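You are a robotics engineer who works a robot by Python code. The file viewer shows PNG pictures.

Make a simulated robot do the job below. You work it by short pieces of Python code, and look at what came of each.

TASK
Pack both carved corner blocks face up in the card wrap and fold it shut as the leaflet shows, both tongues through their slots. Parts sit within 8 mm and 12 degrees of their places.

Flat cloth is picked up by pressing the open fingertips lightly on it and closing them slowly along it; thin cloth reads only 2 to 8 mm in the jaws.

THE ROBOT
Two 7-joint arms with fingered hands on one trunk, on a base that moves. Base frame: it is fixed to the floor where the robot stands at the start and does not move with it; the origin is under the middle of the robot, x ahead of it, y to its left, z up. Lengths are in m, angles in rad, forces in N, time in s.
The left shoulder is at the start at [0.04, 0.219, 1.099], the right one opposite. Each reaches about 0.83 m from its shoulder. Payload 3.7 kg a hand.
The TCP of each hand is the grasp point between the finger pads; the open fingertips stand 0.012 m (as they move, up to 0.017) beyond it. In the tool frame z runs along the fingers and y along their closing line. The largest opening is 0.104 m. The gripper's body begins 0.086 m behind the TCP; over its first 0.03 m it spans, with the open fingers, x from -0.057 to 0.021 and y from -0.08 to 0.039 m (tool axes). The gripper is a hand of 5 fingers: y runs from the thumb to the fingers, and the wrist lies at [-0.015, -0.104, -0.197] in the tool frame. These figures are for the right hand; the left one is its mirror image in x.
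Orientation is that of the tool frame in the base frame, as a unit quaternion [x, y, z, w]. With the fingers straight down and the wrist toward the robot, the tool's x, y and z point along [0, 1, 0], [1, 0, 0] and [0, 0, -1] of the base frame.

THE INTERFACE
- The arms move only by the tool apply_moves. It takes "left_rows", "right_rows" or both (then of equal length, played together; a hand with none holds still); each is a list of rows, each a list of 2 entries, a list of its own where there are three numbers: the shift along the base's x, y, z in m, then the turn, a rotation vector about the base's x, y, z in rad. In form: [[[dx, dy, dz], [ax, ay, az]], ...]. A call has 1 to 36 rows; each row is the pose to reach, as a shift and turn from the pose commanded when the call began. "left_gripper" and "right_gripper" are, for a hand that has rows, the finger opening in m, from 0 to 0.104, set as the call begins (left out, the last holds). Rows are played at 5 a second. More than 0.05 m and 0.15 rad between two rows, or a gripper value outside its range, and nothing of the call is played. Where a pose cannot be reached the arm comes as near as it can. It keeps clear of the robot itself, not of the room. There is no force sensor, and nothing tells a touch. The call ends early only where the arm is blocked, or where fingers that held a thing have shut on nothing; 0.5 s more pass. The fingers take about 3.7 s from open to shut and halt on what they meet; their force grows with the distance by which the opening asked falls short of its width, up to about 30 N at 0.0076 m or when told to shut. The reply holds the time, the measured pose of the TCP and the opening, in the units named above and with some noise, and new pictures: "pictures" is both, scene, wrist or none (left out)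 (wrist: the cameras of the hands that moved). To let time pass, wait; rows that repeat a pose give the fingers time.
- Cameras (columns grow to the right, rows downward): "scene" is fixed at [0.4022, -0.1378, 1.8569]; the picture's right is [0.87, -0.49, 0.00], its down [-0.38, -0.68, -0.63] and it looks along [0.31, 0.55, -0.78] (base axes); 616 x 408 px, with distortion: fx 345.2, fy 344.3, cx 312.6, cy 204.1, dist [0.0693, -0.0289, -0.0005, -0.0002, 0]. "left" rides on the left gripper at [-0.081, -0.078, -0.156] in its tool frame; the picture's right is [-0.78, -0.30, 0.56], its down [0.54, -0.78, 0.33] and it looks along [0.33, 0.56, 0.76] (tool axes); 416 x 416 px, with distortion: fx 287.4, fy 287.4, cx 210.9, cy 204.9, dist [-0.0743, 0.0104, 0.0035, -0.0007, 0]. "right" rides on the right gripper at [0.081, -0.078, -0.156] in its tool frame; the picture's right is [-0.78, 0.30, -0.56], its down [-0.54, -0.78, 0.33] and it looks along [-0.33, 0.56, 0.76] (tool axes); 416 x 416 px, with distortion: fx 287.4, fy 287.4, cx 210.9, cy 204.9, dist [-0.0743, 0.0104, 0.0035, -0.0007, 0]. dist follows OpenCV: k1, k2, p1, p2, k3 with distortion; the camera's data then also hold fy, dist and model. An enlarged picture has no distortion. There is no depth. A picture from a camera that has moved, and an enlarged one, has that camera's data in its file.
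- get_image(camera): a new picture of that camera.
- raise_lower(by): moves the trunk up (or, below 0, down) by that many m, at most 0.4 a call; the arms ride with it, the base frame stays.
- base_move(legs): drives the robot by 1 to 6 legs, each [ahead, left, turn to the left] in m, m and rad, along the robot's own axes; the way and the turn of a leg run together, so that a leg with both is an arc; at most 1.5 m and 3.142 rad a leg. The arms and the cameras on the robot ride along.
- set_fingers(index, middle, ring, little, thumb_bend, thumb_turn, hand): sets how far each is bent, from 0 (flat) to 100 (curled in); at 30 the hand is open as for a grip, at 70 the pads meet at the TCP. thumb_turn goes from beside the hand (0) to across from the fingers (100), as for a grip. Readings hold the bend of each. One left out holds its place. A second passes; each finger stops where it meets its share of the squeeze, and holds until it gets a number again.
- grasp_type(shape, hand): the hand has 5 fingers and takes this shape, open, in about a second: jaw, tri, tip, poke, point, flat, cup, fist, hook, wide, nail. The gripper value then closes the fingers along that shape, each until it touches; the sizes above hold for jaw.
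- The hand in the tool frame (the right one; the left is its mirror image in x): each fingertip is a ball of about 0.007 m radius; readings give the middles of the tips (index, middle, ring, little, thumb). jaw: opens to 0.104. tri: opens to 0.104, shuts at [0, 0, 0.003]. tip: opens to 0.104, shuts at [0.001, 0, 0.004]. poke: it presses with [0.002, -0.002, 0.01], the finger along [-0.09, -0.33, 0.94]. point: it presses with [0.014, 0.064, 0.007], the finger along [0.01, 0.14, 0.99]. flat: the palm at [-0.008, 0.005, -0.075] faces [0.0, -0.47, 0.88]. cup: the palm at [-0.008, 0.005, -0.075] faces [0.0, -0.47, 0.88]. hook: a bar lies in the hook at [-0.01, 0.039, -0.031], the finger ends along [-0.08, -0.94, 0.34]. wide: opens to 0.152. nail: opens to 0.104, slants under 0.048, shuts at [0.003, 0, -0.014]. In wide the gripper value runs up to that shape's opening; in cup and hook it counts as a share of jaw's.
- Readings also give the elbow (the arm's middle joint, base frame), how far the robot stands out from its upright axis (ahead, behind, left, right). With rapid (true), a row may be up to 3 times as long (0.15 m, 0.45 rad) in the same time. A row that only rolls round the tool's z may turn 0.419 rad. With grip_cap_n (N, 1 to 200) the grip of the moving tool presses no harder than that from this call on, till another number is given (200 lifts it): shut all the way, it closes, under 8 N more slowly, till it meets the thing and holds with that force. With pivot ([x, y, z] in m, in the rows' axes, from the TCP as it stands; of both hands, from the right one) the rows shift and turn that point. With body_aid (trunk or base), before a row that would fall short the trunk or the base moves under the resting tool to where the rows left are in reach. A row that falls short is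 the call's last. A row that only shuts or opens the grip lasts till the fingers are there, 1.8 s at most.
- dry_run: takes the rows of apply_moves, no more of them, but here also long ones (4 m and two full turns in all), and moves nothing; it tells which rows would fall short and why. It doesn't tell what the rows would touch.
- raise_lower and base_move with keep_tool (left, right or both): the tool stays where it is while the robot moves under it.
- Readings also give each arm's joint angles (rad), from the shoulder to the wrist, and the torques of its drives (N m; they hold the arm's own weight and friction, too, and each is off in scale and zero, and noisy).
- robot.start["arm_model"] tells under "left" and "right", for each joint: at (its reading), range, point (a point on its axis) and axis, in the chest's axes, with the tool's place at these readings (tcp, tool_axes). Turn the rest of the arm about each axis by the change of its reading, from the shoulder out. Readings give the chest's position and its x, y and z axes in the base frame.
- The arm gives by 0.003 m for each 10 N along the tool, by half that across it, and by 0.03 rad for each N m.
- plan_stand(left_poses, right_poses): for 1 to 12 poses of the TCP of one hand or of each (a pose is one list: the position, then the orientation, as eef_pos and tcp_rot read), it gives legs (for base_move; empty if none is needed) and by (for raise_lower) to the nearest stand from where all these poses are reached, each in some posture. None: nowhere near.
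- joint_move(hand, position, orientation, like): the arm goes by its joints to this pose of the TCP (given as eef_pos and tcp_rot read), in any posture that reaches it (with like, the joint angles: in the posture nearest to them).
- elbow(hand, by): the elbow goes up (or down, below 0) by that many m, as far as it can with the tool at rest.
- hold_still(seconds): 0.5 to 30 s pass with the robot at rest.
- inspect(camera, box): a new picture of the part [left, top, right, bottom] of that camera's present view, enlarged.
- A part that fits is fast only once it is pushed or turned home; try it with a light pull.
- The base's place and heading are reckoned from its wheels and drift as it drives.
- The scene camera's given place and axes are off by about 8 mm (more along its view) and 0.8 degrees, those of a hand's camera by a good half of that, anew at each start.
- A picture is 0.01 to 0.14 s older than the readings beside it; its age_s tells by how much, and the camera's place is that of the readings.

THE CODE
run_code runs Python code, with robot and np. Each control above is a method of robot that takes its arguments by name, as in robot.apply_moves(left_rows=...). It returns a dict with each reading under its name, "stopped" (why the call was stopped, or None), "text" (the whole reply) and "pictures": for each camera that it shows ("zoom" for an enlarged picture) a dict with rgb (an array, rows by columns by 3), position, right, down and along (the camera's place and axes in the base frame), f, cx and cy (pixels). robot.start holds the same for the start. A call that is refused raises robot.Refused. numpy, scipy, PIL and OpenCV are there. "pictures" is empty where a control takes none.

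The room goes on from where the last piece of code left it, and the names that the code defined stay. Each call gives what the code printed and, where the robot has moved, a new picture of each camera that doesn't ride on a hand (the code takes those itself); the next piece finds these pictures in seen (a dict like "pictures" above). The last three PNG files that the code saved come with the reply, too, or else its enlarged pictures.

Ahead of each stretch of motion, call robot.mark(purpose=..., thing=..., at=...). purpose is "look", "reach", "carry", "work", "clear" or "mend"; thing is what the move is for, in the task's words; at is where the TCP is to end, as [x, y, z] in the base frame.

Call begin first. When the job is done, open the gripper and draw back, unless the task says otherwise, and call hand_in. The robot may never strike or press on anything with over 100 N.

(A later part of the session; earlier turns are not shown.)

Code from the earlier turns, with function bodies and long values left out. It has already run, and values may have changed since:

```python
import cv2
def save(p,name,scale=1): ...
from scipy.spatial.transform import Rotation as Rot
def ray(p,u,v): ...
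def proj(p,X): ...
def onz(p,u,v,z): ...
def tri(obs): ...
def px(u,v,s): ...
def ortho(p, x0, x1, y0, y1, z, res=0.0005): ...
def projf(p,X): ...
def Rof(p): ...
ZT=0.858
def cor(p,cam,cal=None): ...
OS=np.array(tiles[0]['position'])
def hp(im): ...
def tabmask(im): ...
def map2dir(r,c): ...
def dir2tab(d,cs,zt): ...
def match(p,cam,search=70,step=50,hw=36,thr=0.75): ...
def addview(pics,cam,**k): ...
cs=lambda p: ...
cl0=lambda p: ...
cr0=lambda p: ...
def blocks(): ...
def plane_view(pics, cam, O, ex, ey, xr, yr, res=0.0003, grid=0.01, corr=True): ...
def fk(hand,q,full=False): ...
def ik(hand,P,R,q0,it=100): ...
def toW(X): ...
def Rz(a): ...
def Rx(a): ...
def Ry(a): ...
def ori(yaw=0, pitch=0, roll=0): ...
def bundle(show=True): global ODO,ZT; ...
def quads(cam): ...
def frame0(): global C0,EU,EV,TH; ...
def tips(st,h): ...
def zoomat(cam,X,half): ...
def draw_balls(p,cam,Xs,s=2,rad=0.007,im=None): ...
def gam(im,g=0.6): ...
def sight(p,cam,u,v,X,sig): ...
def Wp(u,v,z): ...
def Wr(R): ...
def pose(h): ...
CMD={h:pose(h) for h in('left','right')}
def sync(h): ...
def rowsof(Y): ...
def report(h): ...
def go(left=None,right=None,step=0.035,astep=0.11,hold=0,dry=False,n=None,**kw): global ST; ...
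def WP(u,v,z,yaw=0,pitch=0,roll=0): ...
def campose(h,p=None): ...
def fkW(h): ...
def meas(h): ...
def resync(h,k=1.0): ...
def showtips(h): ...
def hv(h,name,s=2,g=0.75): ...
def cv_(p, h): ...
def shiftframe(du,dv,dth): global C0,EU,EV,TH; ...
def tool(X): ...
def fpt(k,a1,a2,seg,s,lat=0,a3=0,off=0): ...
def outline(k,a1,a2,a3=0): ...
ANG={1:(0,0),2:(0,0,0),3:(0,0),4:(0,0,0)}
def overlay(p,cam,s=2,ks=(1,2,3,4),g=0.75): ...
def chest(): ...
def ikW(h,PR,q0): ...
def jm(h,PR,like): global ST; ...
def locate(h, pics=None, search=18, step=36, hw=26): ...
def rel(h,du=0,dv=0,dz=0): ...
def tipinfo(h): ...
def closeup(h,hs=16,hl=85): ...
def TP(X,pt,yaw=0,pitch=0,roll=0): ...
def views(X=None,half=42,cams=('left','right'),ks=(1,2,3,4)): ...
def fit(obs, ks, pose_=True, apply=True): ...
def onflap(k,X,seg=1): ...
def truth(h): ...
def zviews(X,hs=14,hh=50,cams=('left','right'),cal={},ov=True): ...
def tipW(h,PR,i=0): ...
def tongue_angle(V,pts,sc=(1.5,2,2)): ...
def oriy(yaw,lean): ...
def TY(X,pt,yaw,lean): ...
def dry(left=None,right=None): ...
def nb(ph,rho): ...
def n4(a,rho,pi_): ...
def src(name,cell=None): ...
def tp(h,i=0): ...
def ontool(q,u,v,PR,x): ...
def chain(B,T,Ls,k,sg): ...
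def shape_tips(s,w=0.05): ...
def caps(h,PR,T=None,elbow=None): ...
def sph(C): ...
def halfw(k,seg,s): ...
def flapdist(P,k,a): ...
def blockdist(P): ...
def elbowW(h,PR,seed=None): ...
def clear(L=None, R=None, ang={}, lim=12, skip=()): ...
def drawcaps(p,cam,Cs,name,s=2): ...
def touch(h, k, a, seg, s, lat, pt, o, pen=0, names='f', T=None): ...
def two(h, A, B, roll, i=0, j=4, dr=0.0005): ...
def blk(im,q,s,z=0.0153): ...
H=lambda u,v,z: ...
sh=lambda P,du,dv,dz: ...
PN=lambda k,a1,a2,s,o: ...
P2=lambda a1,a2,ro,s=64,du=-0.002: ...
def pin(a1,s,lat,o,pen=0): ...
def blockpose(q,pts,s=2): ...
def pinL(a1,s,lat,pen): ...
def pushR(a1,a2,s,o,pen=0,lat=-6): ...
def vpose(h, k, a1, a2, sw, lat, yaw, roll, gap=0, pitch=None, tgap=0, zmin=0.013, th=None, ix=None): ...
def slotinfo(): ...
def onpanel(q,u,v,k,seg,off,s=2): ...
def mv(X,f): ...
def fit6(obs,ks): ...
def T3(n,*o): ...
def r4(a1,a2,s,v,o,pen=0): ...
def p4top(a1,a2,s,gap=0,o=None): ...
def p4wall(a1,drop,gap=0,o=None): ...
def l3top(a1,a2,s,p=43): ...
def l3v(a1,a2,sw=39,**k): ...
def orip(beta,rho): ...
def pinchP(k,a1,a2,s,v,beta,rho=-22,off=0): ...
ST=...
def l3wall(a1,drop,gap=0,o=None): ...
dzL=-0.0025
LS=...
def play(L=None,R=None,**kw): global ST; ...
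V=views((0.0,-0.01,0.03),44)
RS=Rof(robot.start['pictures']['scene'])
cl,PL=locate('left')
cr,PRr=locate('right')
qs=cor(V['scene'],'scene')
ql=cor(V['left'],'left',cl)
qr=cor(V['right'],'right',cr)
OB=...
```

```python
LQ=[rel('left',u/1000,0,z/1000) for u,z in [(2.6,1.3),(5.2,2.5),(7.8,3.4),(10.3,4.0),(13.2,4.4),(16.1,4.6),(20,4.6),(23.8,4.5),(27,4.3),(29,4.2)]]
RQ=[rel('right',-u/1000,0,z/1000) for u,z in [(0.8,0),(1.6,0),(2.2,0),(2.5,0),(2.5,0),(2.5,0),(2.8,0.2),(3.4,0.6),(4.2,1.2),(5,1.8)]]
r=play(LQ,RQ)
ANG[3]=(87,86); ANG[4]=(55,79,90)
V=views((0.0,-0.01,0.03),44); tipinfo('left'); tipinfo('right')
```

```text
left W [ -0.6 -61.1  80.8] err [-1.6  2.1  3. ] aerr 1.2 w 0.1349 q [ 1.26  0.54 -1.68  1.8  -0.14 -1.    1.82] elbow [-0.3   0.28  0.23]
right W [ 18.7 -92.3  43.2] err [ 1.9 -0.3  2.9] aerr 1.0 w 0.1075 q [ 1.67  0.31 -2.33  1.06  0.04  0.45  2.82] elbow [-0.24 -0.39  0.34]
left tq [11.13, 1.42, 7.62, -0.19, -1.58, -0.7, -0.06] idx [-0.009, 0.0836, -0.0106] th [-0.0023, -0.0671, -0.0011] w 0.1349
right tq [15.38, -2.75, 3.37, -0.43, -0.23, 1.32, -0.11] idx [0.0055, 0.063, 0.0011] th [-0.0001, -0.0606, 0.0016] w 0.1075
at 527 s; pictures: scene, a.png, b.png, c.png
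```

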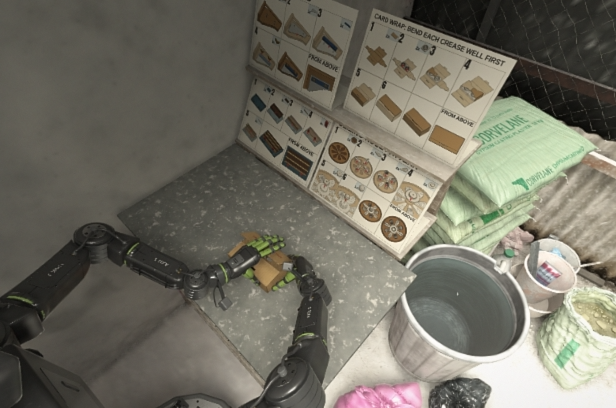

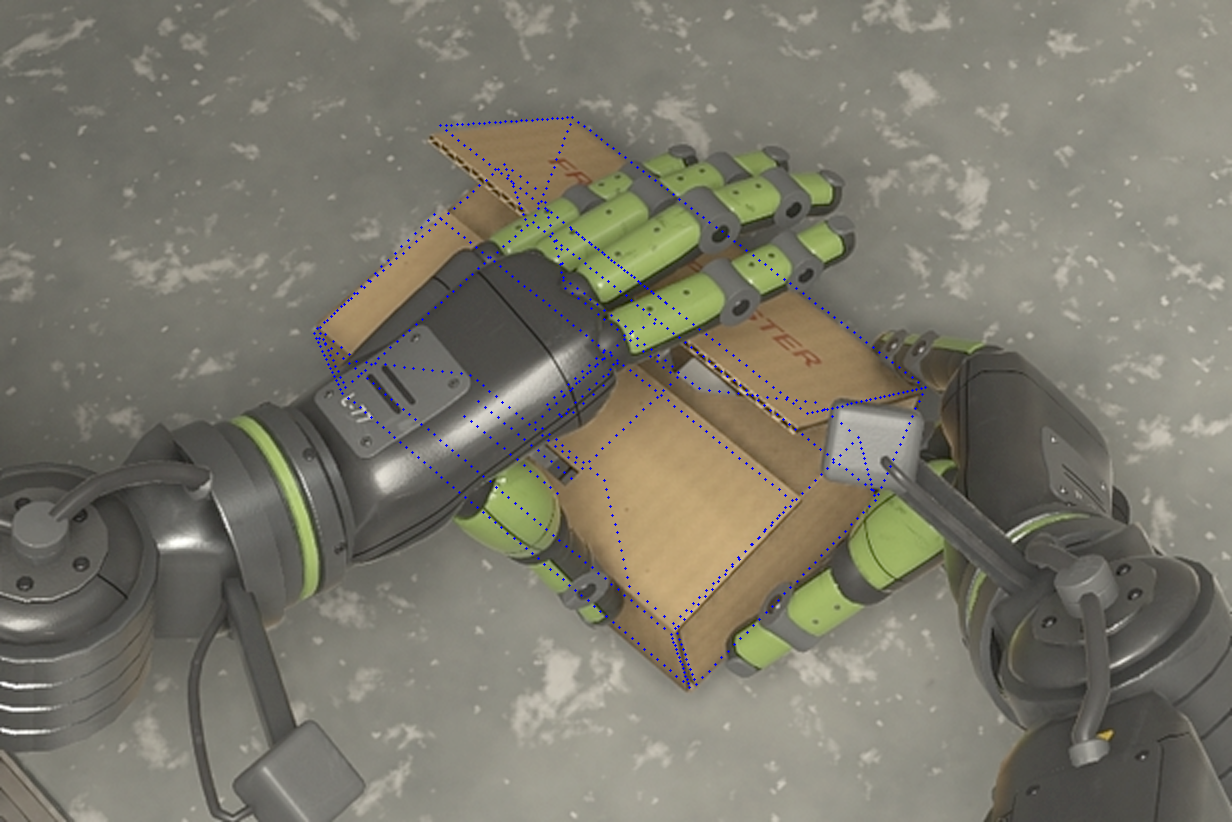

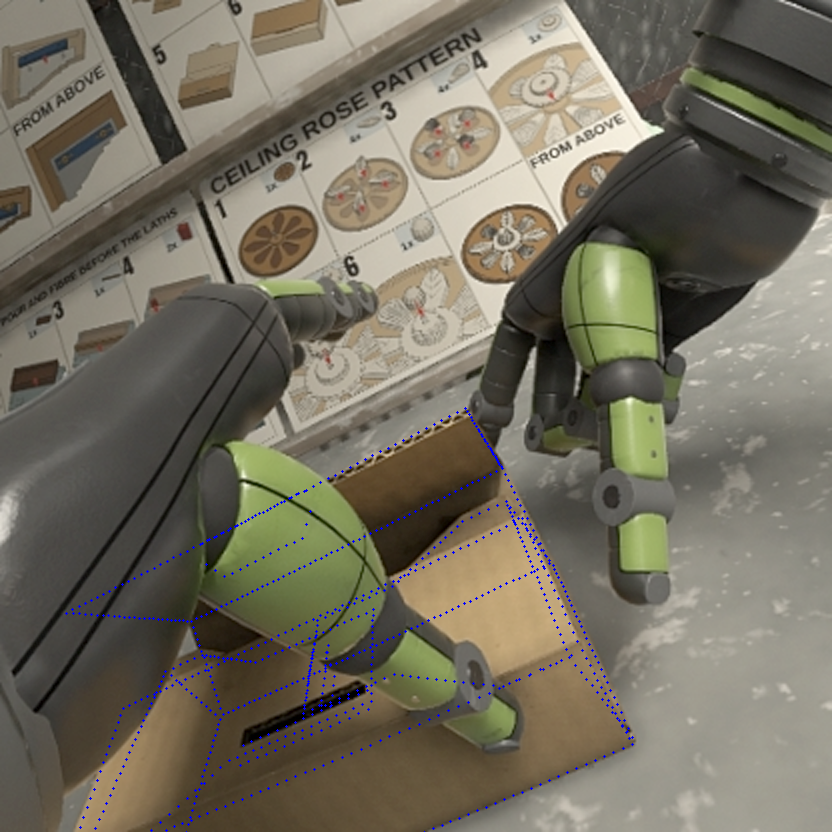

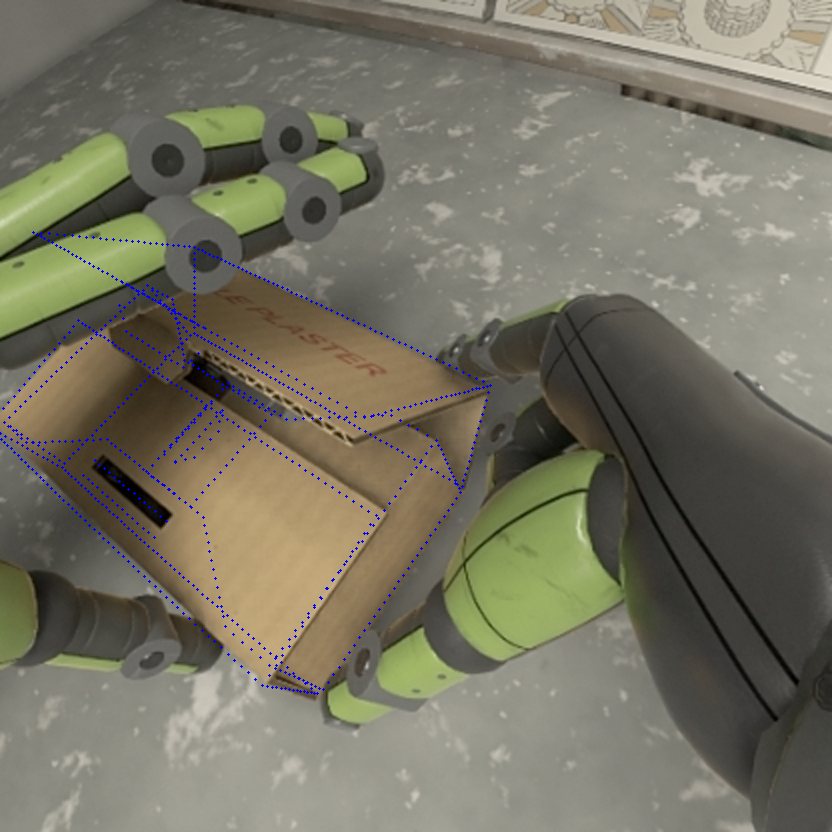

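```python
RQ=[rel('right',-u/1000,0,z/1000) for u,z in [(2.5,1.2),(5.5,2.2),(8.5,2.9),(12,3.3),(15.5,3.4),(19,3.3),(22,3.1),(24,3),(25.5,3)]]
robot.mark(purpose='work',thing='flap 4 of the card wrap',at=RQ[-1][0].tolist())
r=play(None,RQ)
ANG[3]=(89,86); ANG[4]=(90,79,90)
V=views((0.0,-0.01,0.03),40); tipinfo('left'); tipinfo('right')
```

```text
right W [ -5.4 -91.7  46.6] err [3.1 0.7 3.3] aerr 1.0 w 0.1064 q [ 1.72  0.37 -2.34  1.23  0.03  0.35  2.81] elbow [-0.25 -0.4   0.35]
left tq [11.37, 1.68, 7.59, 0.21, -1.55, -0.86, -0.04] idx [-0.009, 0.0836, -0.0106] th [-0.0023, -0.0671, -0.0011] w 0.135
right tq [13.58, -1.75, 3.74, 0.57, -0.36, 1.17, -0.19] idx [0.0042, 0.0624, 0.0019] th [-0.0001, -0.0606, 0.0016] w 0.1064
at 529 s; pictures: scene, a.png, b.png, c.png
```

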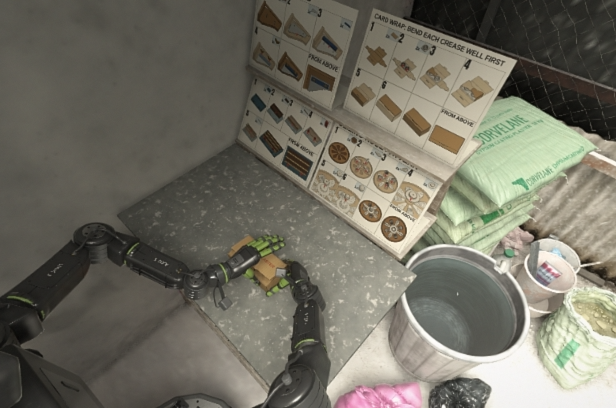

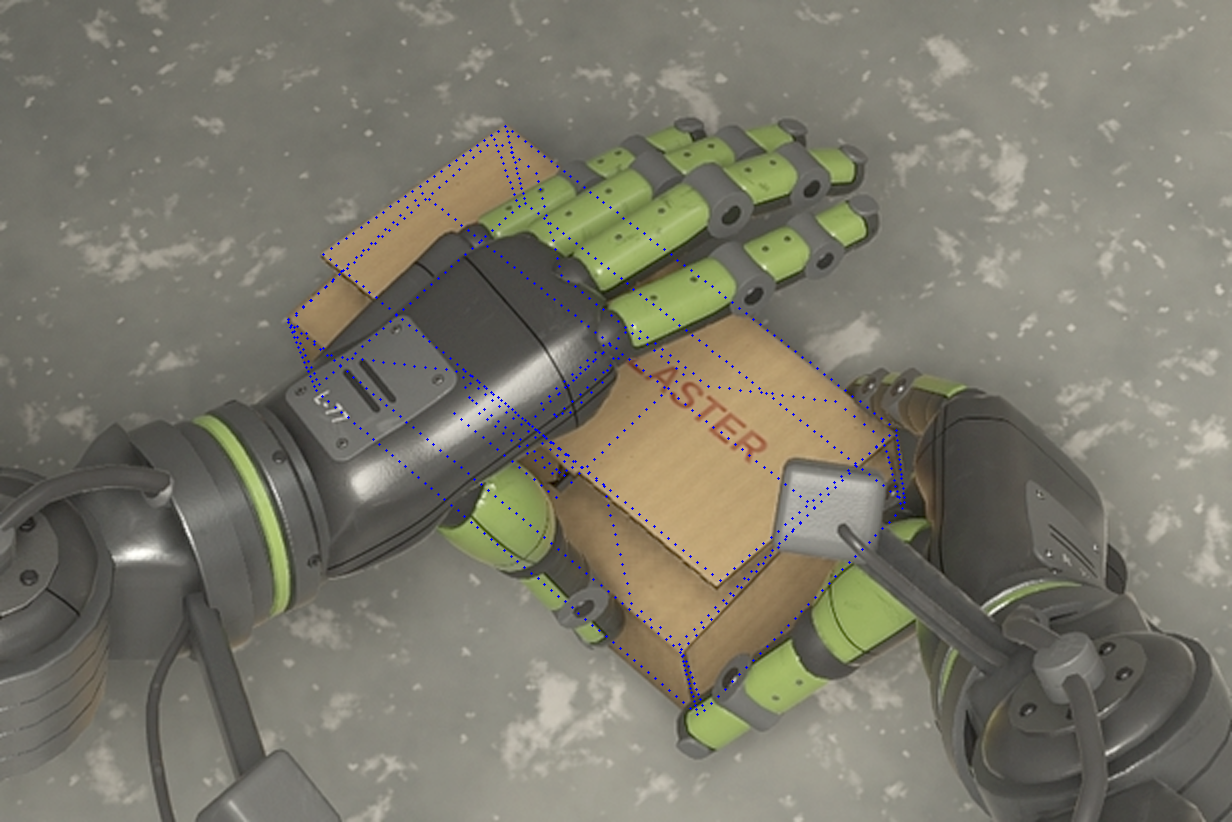

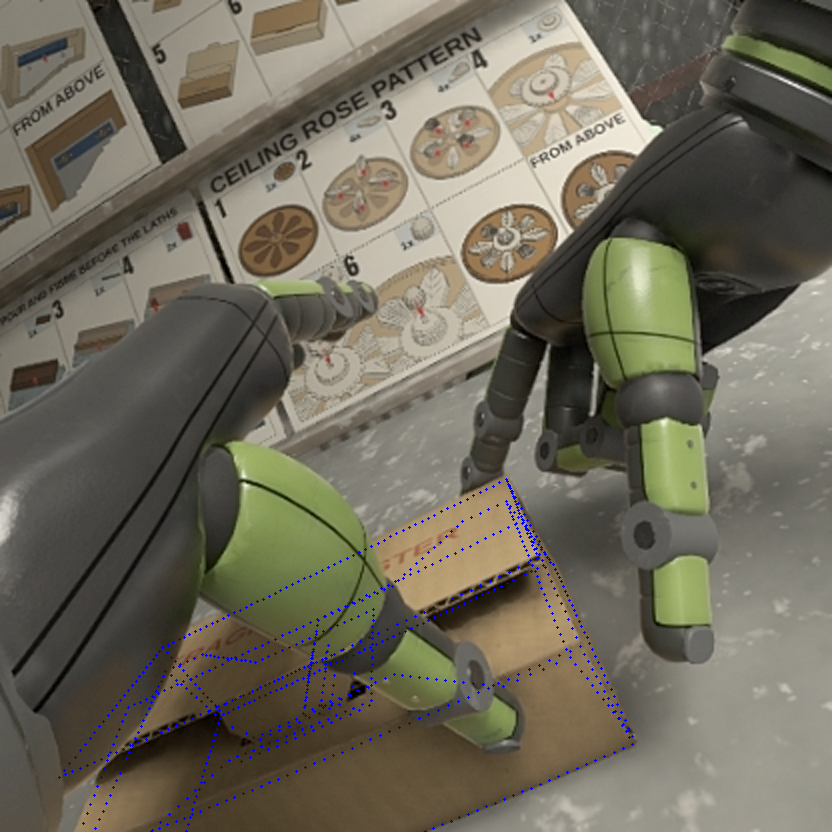

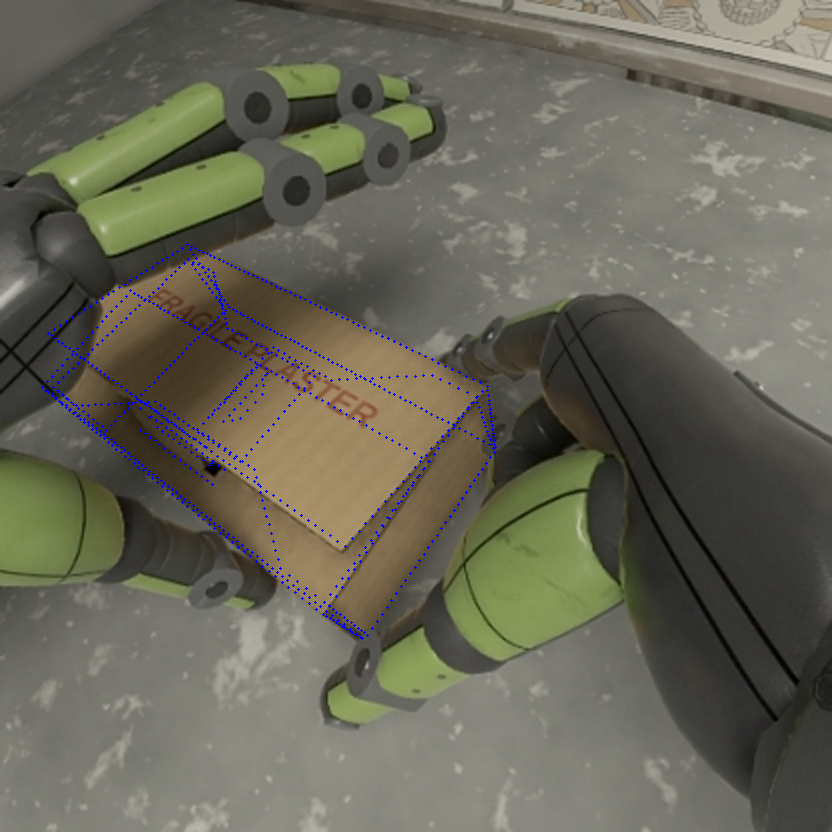

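```python
cl,PL=locate('left'); cr,PRr=locate('right')
Z=zviews((-0.032,-0.005,0.052),14,50,cal={'left':cl,'right':cr},ov=False)
save(gam(cv2.resize(Z['left']['rgb'],None,fx=2,fy=2,interpolation=cv2.INTER_CUBIC),0.55),'b.png'); save(gam(cv2.resize(Z['right']['rgb'],None,fx=2,fy=2,interpolation=cv2.INTER_CUBIC),0.55),'c.png')
```

```text
left 112 true TCP [ -1.9 -61.5  80.2]
right 221 true TCP [ -6.  -93.3  45.7]
at 529 s; pictures: a.png, b.png, c.png
```

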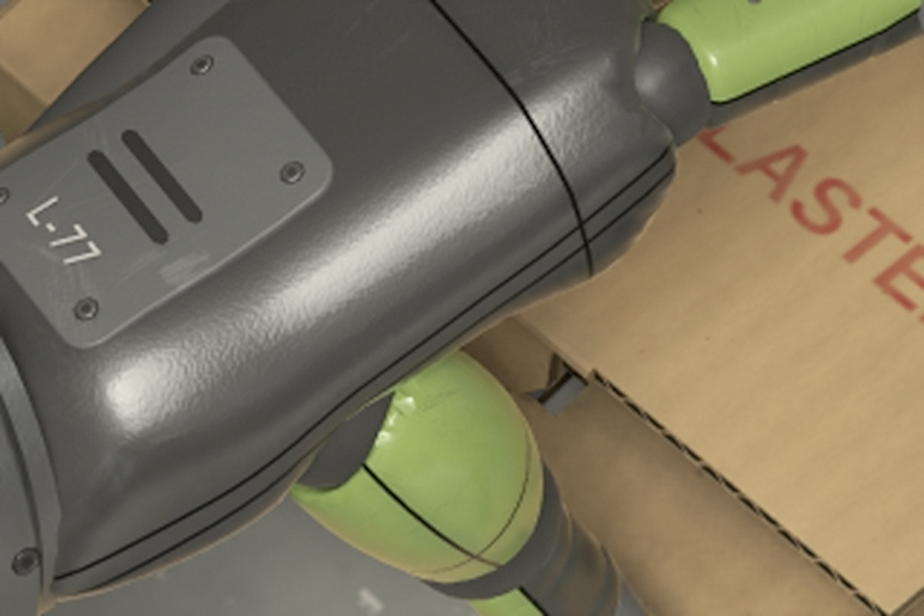

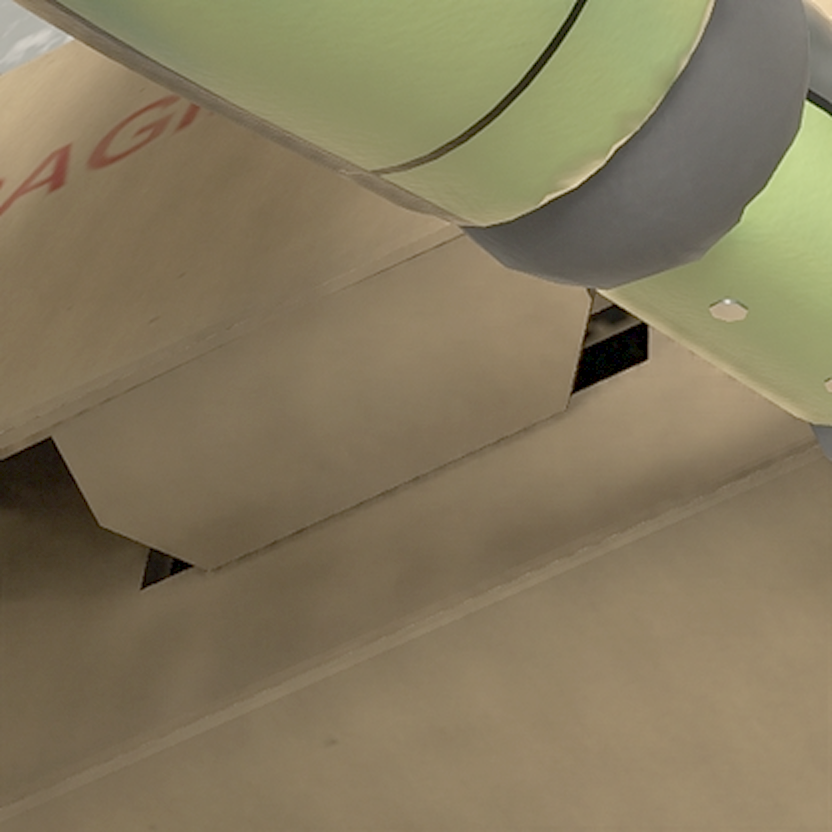

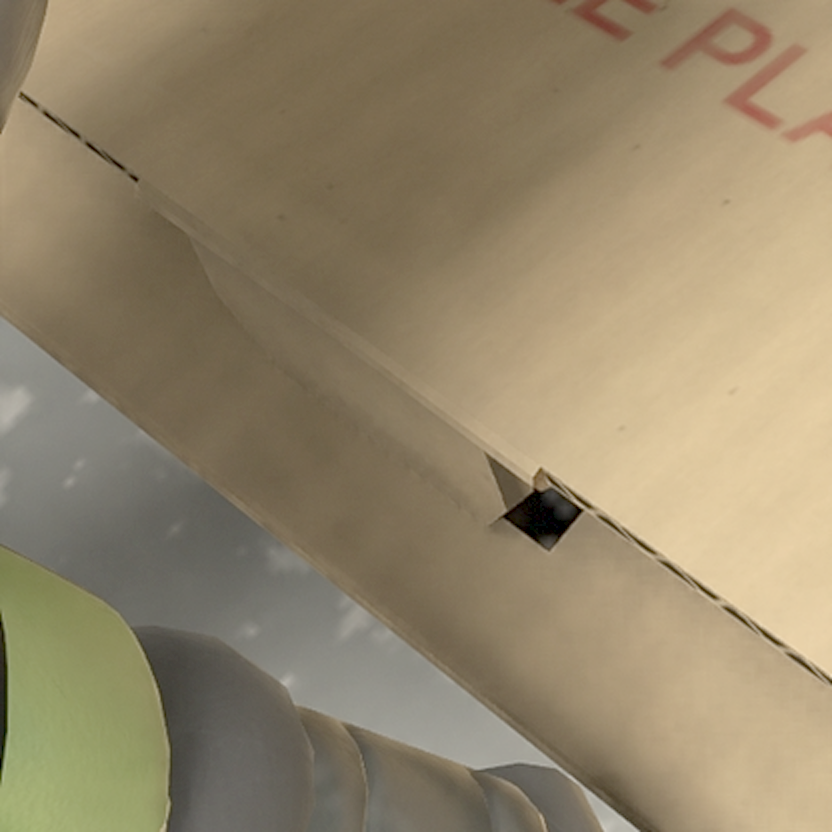

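```python
r=go(right=[rel('right',0.0042,0,0)],n=4)
Z=zviews((-0.032,-0.005,0.052),14,50,cal={'left':cl,'right':cr},ov=False)
save(gam(cv2.resize(Z['left']['rgb'],None,fx=2,fy=2,interpolation=cv2.INTER_CUBIC),0.55),'b.png'); save(gam(cv2.resize(Z['right']['rgb'],None,fx=2,fy=2,interpolation=cv2.INTER_CUBIC),0.55),'c.png')
tipinfo('left'); tipinfo('right')
```

```text
right W [ -2.1 -92.   45.3] err [2.3 0.1 2. ] aerr 0.9 w 0.1039 q [ 1.71  0.36 -2.34  1.2   0.03  0.37  2.82] elbow [-0.24 -0.41  0.35]
left tq [11.27, 1.61, 7.36, 0.04, -1.57, -0.77, -0.08] idx [-0.009, 0.0836, -0.0106] th [-0.0023, -0.0671, -0.0011] w 0.135
right tq [15.07, -2.31, 4.46, -1.37, -0.06, 0.79, -0.11] idx [0.0043, 0.0591, 0.0021] th [-0.0001, -0.0606, 0.0016] w 0.1039
at 531 s; pictures: scene, a.png, b.png, c.png
```

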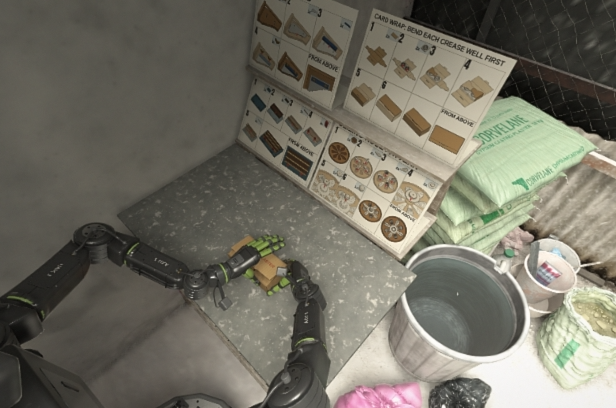

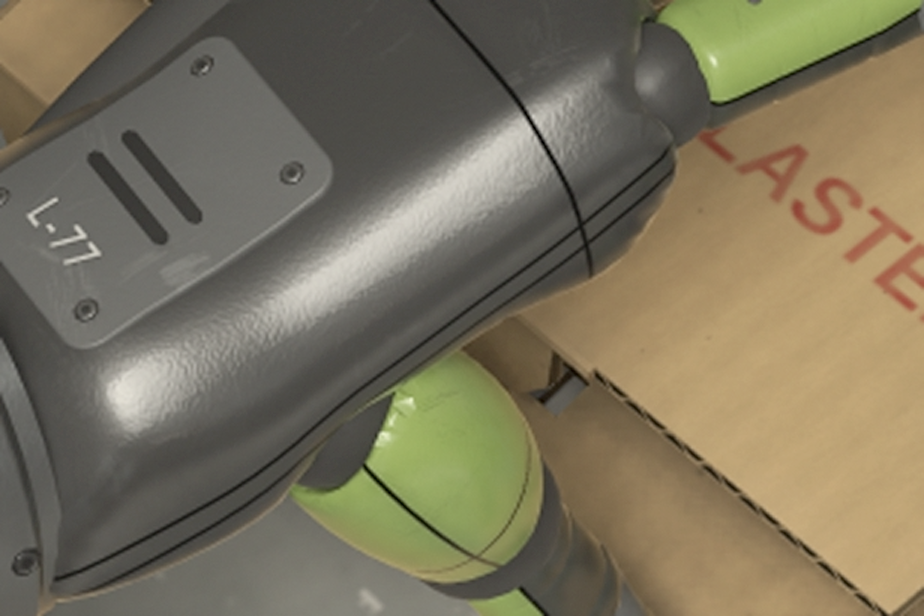

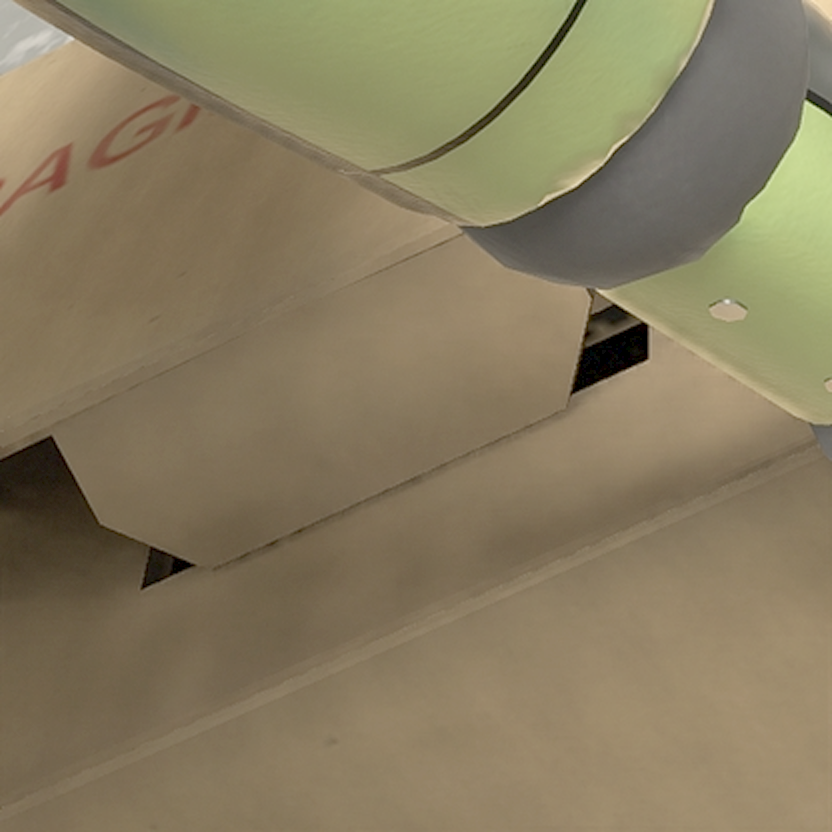

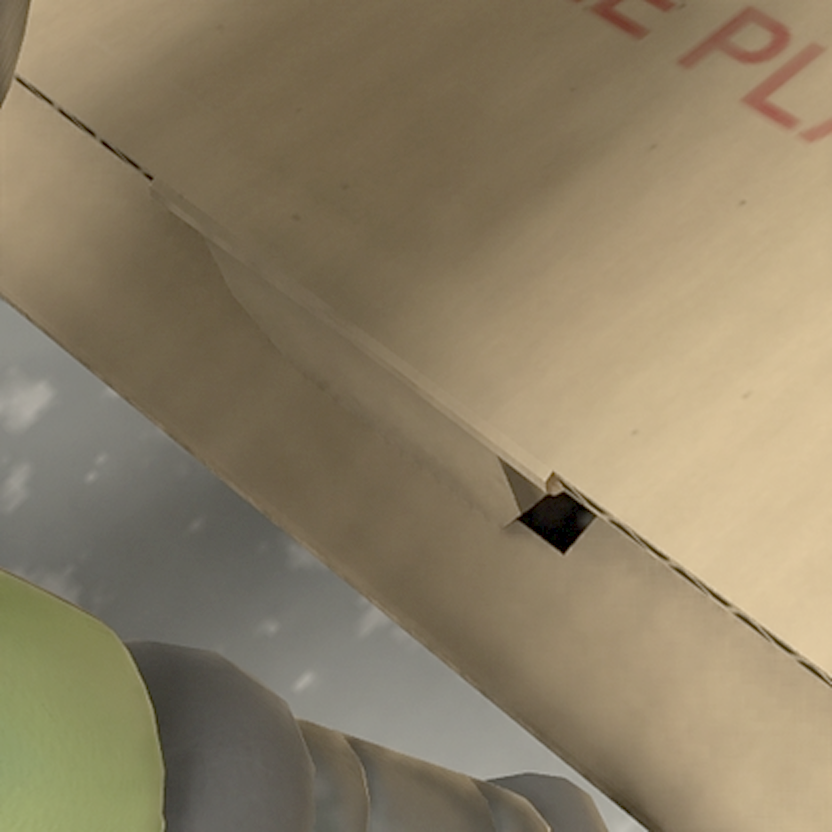

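```python
r=go(right=[rel('right',0.0033,0,0)],n=3)
def zz():
    Z=zviews((-0.032,-0.005,0.052),14,50,cal={'left':cl,'right':cr},ov=False)
    save(gam(cv2.resize(Z['left']['rgb'],None,fx=2,fy=2,interpolation=cv2.INTER_CUBIC),0.55),'b.png'); save(gam(cv2.resize(Z['right']['rgb'],None,fx=2,fy=2,interpolation=cv2.INTER_CUBIC),0.55),'c.png')
    tipinfo('left'); tipinfo('right'); return Z
Z=zz()
```

```text
right W [ -0.4 -92.7  45. ] err [ 1.  -1.1  1.7] aerr 0.5 w 0.1027 q [ 1.7   0.35 -2.34  1.18  0.03  0.38  2.82] elbow [-0.24 -0.4   0.34]
left tq [11.14, 1.4, 7.92, -0.36, -1.57, -0.78, -0.01] idx [-0.009, 0.0836, -0.0106] th [-0.0023, -0.0671, -0.0011] w 0.135
right tq [15.86, -1.93, 4.61, -1.63, 0.03, 0.59, -0.04] idx [0.0029, 0.0575, 0.0021] th [-0.0001, -0.0606, 0.0016] w 0.1027
at 531 s; pictures: scene, a.png, b.png, c.png
```

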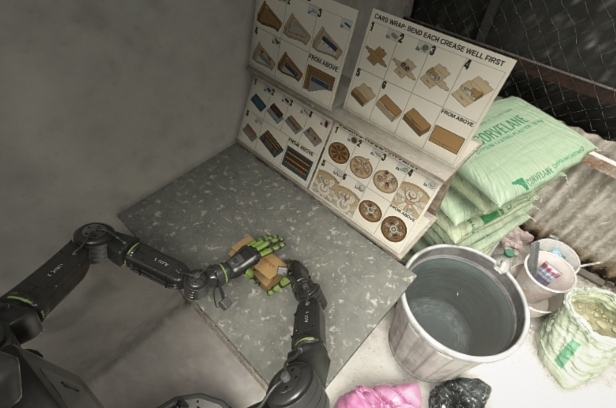

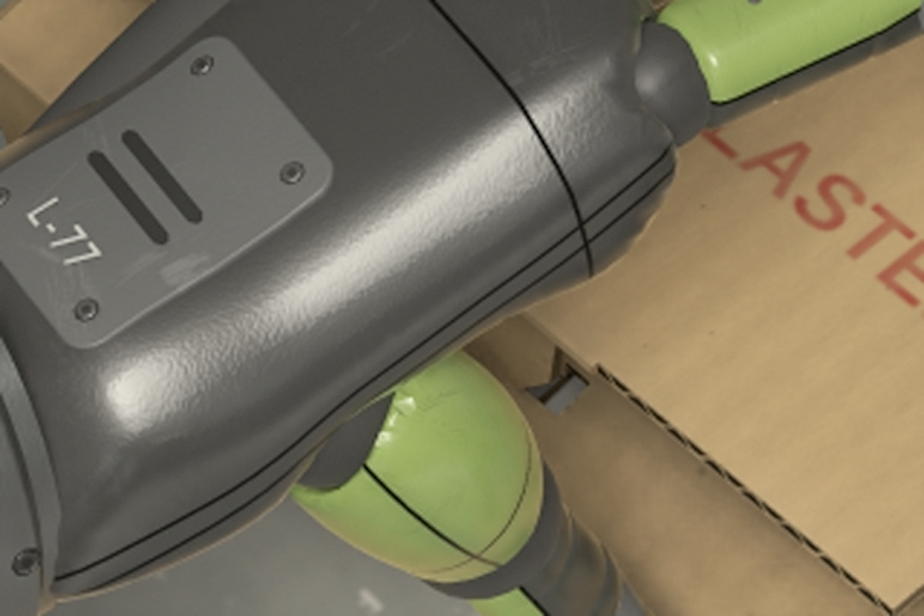

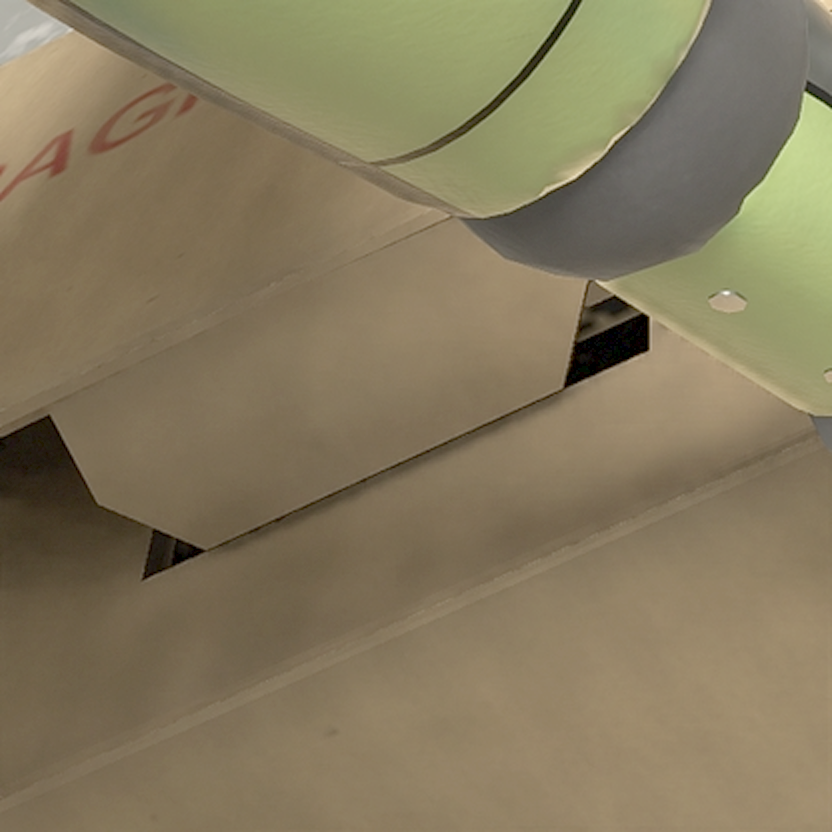

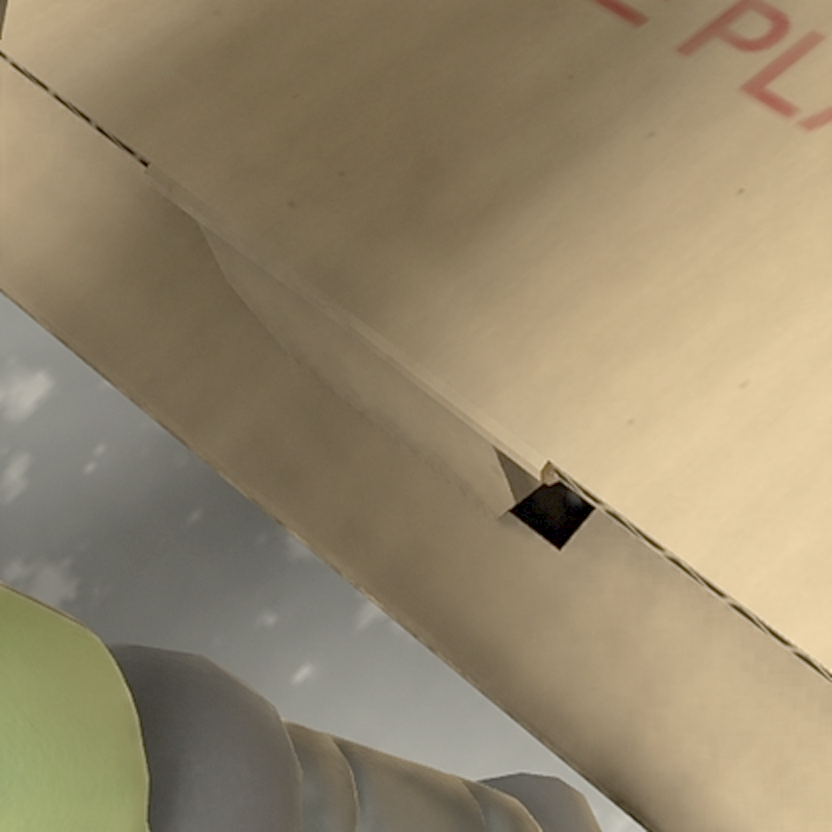

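```python
cr,PRr=locate('right')
zs=cor(Z['scene'],'scene'); zl=cor(Z['left'],'left',cl); zr=cor(Z['right'],'right',cr)
T3('tip right',(zl,2,565,388),(zr,2,500,519))
T3('slot near right',(zl,2,649,350),(zr,2,561,549))
T3('slot near right',(zl,2,649,350),(zr,2,561,549),(zs,1.5,559,415))
T3('slot far right',(zr,2,595,508),(zs,1.5,589,383))
T3('root right',(zr,2,547,466),(zs,1.5,597,367))
for n,u,v,z in [('slot near left',142,580,48.7),('slot near right',649,350,48.7)]: print(n,(toW(onz(zl,*px(u,v,2),ZT+z/1000))*1000).round(1))
def onv(q,u,v,vv):
    c,d=ray(q,*px(u,v,2)); cw=toW(c); dw=toW(c+d)-cw; return ((cw+dw*(vv/1000-cw[1])/dw[1])*1000).round(1)
print(onv(zl,49,415,22.5),onv(zl,97,504,22.5),onv(zl,205,551,16.5),onv(zl,565,388,-16.5))
```

```text
right 235 true TCP [ -1.3 -93.2  44.3]
tip right [-35.7 -16.8  49.3] [0.0001, 0.0001]
slot near right [-34.6 -23.5  48.3] [0.0001, 0.0001]
slot near right [-34.5 -23.6  48.3] [0.0001, 0.0001, 0.0002]
slot far right [-29.7 -25.7  52.1] [0.0007, 0.0007]
root right [-30.5 -30.8  65.9] [0.0001, 0.0001]
slot near left [-34.6  22.3  48.7]
slot near right [-35.  -23.7  48.7]
[-30.2  22.5  63.2] [-32.6  22.5  55.5] [-34.5  16.5  48.7] [-35.3 -16.5  49.1]
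at 531 s; pictures: 2095_zoom.png, 2096_zoom.png, 2097_zoom.png
```

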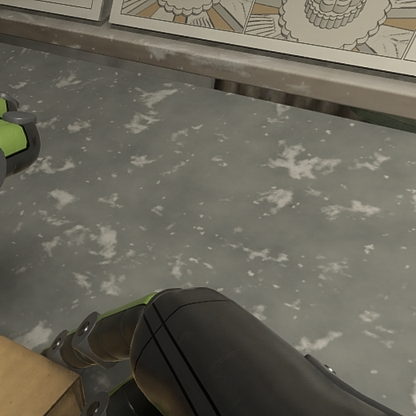

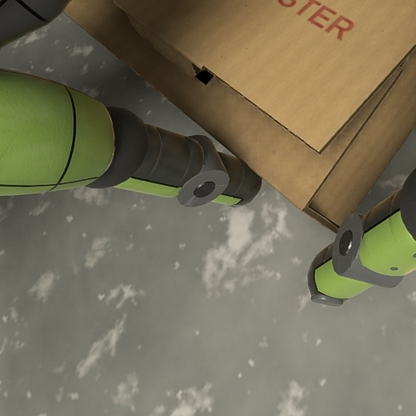

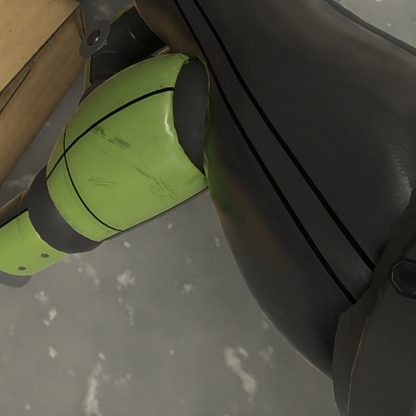

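```python
robot.mark(purpose='work',thing='tongue of flap 4 through the slot of flap 3',at=Wp(0.005,-0.06,0.06).tolist())
ST=robot.set_fingers(index=75,hand='left'); print(ST['stopped'],ST['left_bend'],ST['left_fingertips'])
tL=tp('left',4); XL=toW(CMD['left'][0]+CMD['left'][1]@tL); print(XL*1000)
TL=np.array(ST['left_fingertips'])*[-1,1,1]; TL[0]=[0.004,0.0,0.001]; PT3=np.array(ST['right_fingertips'])
for o in [(-12,25,-14),(-12,14,-16),(-15,14,-20)]:
    L=TP(XL,tL,*o); print(o,(toW(L[0]+L[1]@(TL[0]*[-1,1,1]))*1000).round(1),elbowW('left',L)[1].round(2)); clear((L,TL),(CMD['right'],PT3),{4:(90,80,85)},10)
```

```text
None [48.0, 12.0, 12.0, 12.0, 16.0, 97.0] [[-0.0089, 0.032, 0.0073], [0.0105, 0.0891, -0.0061], [0.0313, 0.0849, -0.0105], [0.0488, 0.0688, -0.0276], [-0.0023, -0.0671, -0.0011]]
[-53.4747 -62.1034  37.49  ]
(-12, 25, -14) [  7.9 -70.3  63.6] [ 1.1   0.51 -1.36  1.68  0.25 -0.87  1.38]
L-F2: t2 2 | L-F3: f02 4,t1 7,t2 -4 | L-F4: f02 -1 | R-F2: f01 7,f02 0 | R-F4: f01 3,f02 -4 | hands f02/f10 30
(-12, 14, -16) [ 11.2 -73.5  51.6] [ 1.21  0.48 -1.42  1.55  0.61 -0.82  1.21]
L-F2: f02 2,t2 2 | L-F3: f01 9,f02 -8,t1 5,t2 -4 | L-F4: f01 4,f02 -7 | R-F2: f01 7,f02 0 | R-F4: f01 3,f02 -4 | hands f01/f10 23
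(-15, 14, -20) [ 10.7 -75.9  51.4] [ 1.23  0.51 -1.44  1.52  0.71 -0.7   1.16]
L-F2: f02 2,t2 2 | L-F3: f01 9,f02 -8,t1 4,t2 -4 | L-F4: f01 3,f02 -7 | R-F2: f01 7,f02 0 | R-F4: f01 3,f02 -4 | hands f01/f10 21
at 533 s; pictures: scene
```

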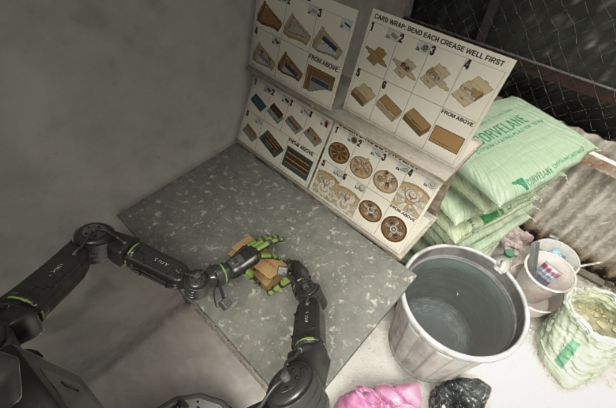

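```python
r=go(left=[TP(XL+[0,0,-0.0005],tL,-10,29,-12)],right=[rel('right',0.0022,0,0)],n=7)
print(ST['left_bend'],tipW('left',pose('left'),0),tipW('left',pose('left'),4))
cl,PL=locate('left')
Z=zz()
```

```text
left W [  5.5 -61.7  72.3] err [-1.5  1.6  4.9] aerr 0.7 w 0.0483 q [ 1.34  0.52 -1.69  1.74  0.14 -0.93  1.74] elbow [-0.29  0.27  0.25]
right W [  2.6 -93.3  43.9] err [ 1.9 -1.4  0.6] aerr 0.5 w 0.1019 q [ 1.7   0.34 -2.34  1.16  0.03  0.4   2.81] elbow [-0.24 -0.4   0.35]
[75.0, 12.0, 12.0, 12.0, 17.0, 96.0] [ -0.6 -66.6  74.9] [-54.  -59.6  42.1]
left 61 true TCP [  4.5 -62.1  71.7]
left tq [11.89, 0.8, 7.63, -0.43, -1.6, -0.71, -0.07] idx [-0.0062, -0.0039, -0.0036] th [-0.0013, -0.0668, -0.0005] w 0.0483
right tq [16.28, -1.98, 5.05, -1.75, 0.04, 0.36, -0.09] idx [0.0029, 0.0575, 0.0021] th [-0.0001, -0.0606, 0.0016] w 0.1019
at 534 s; pictures: scene, a.png, b.png, c.png
```

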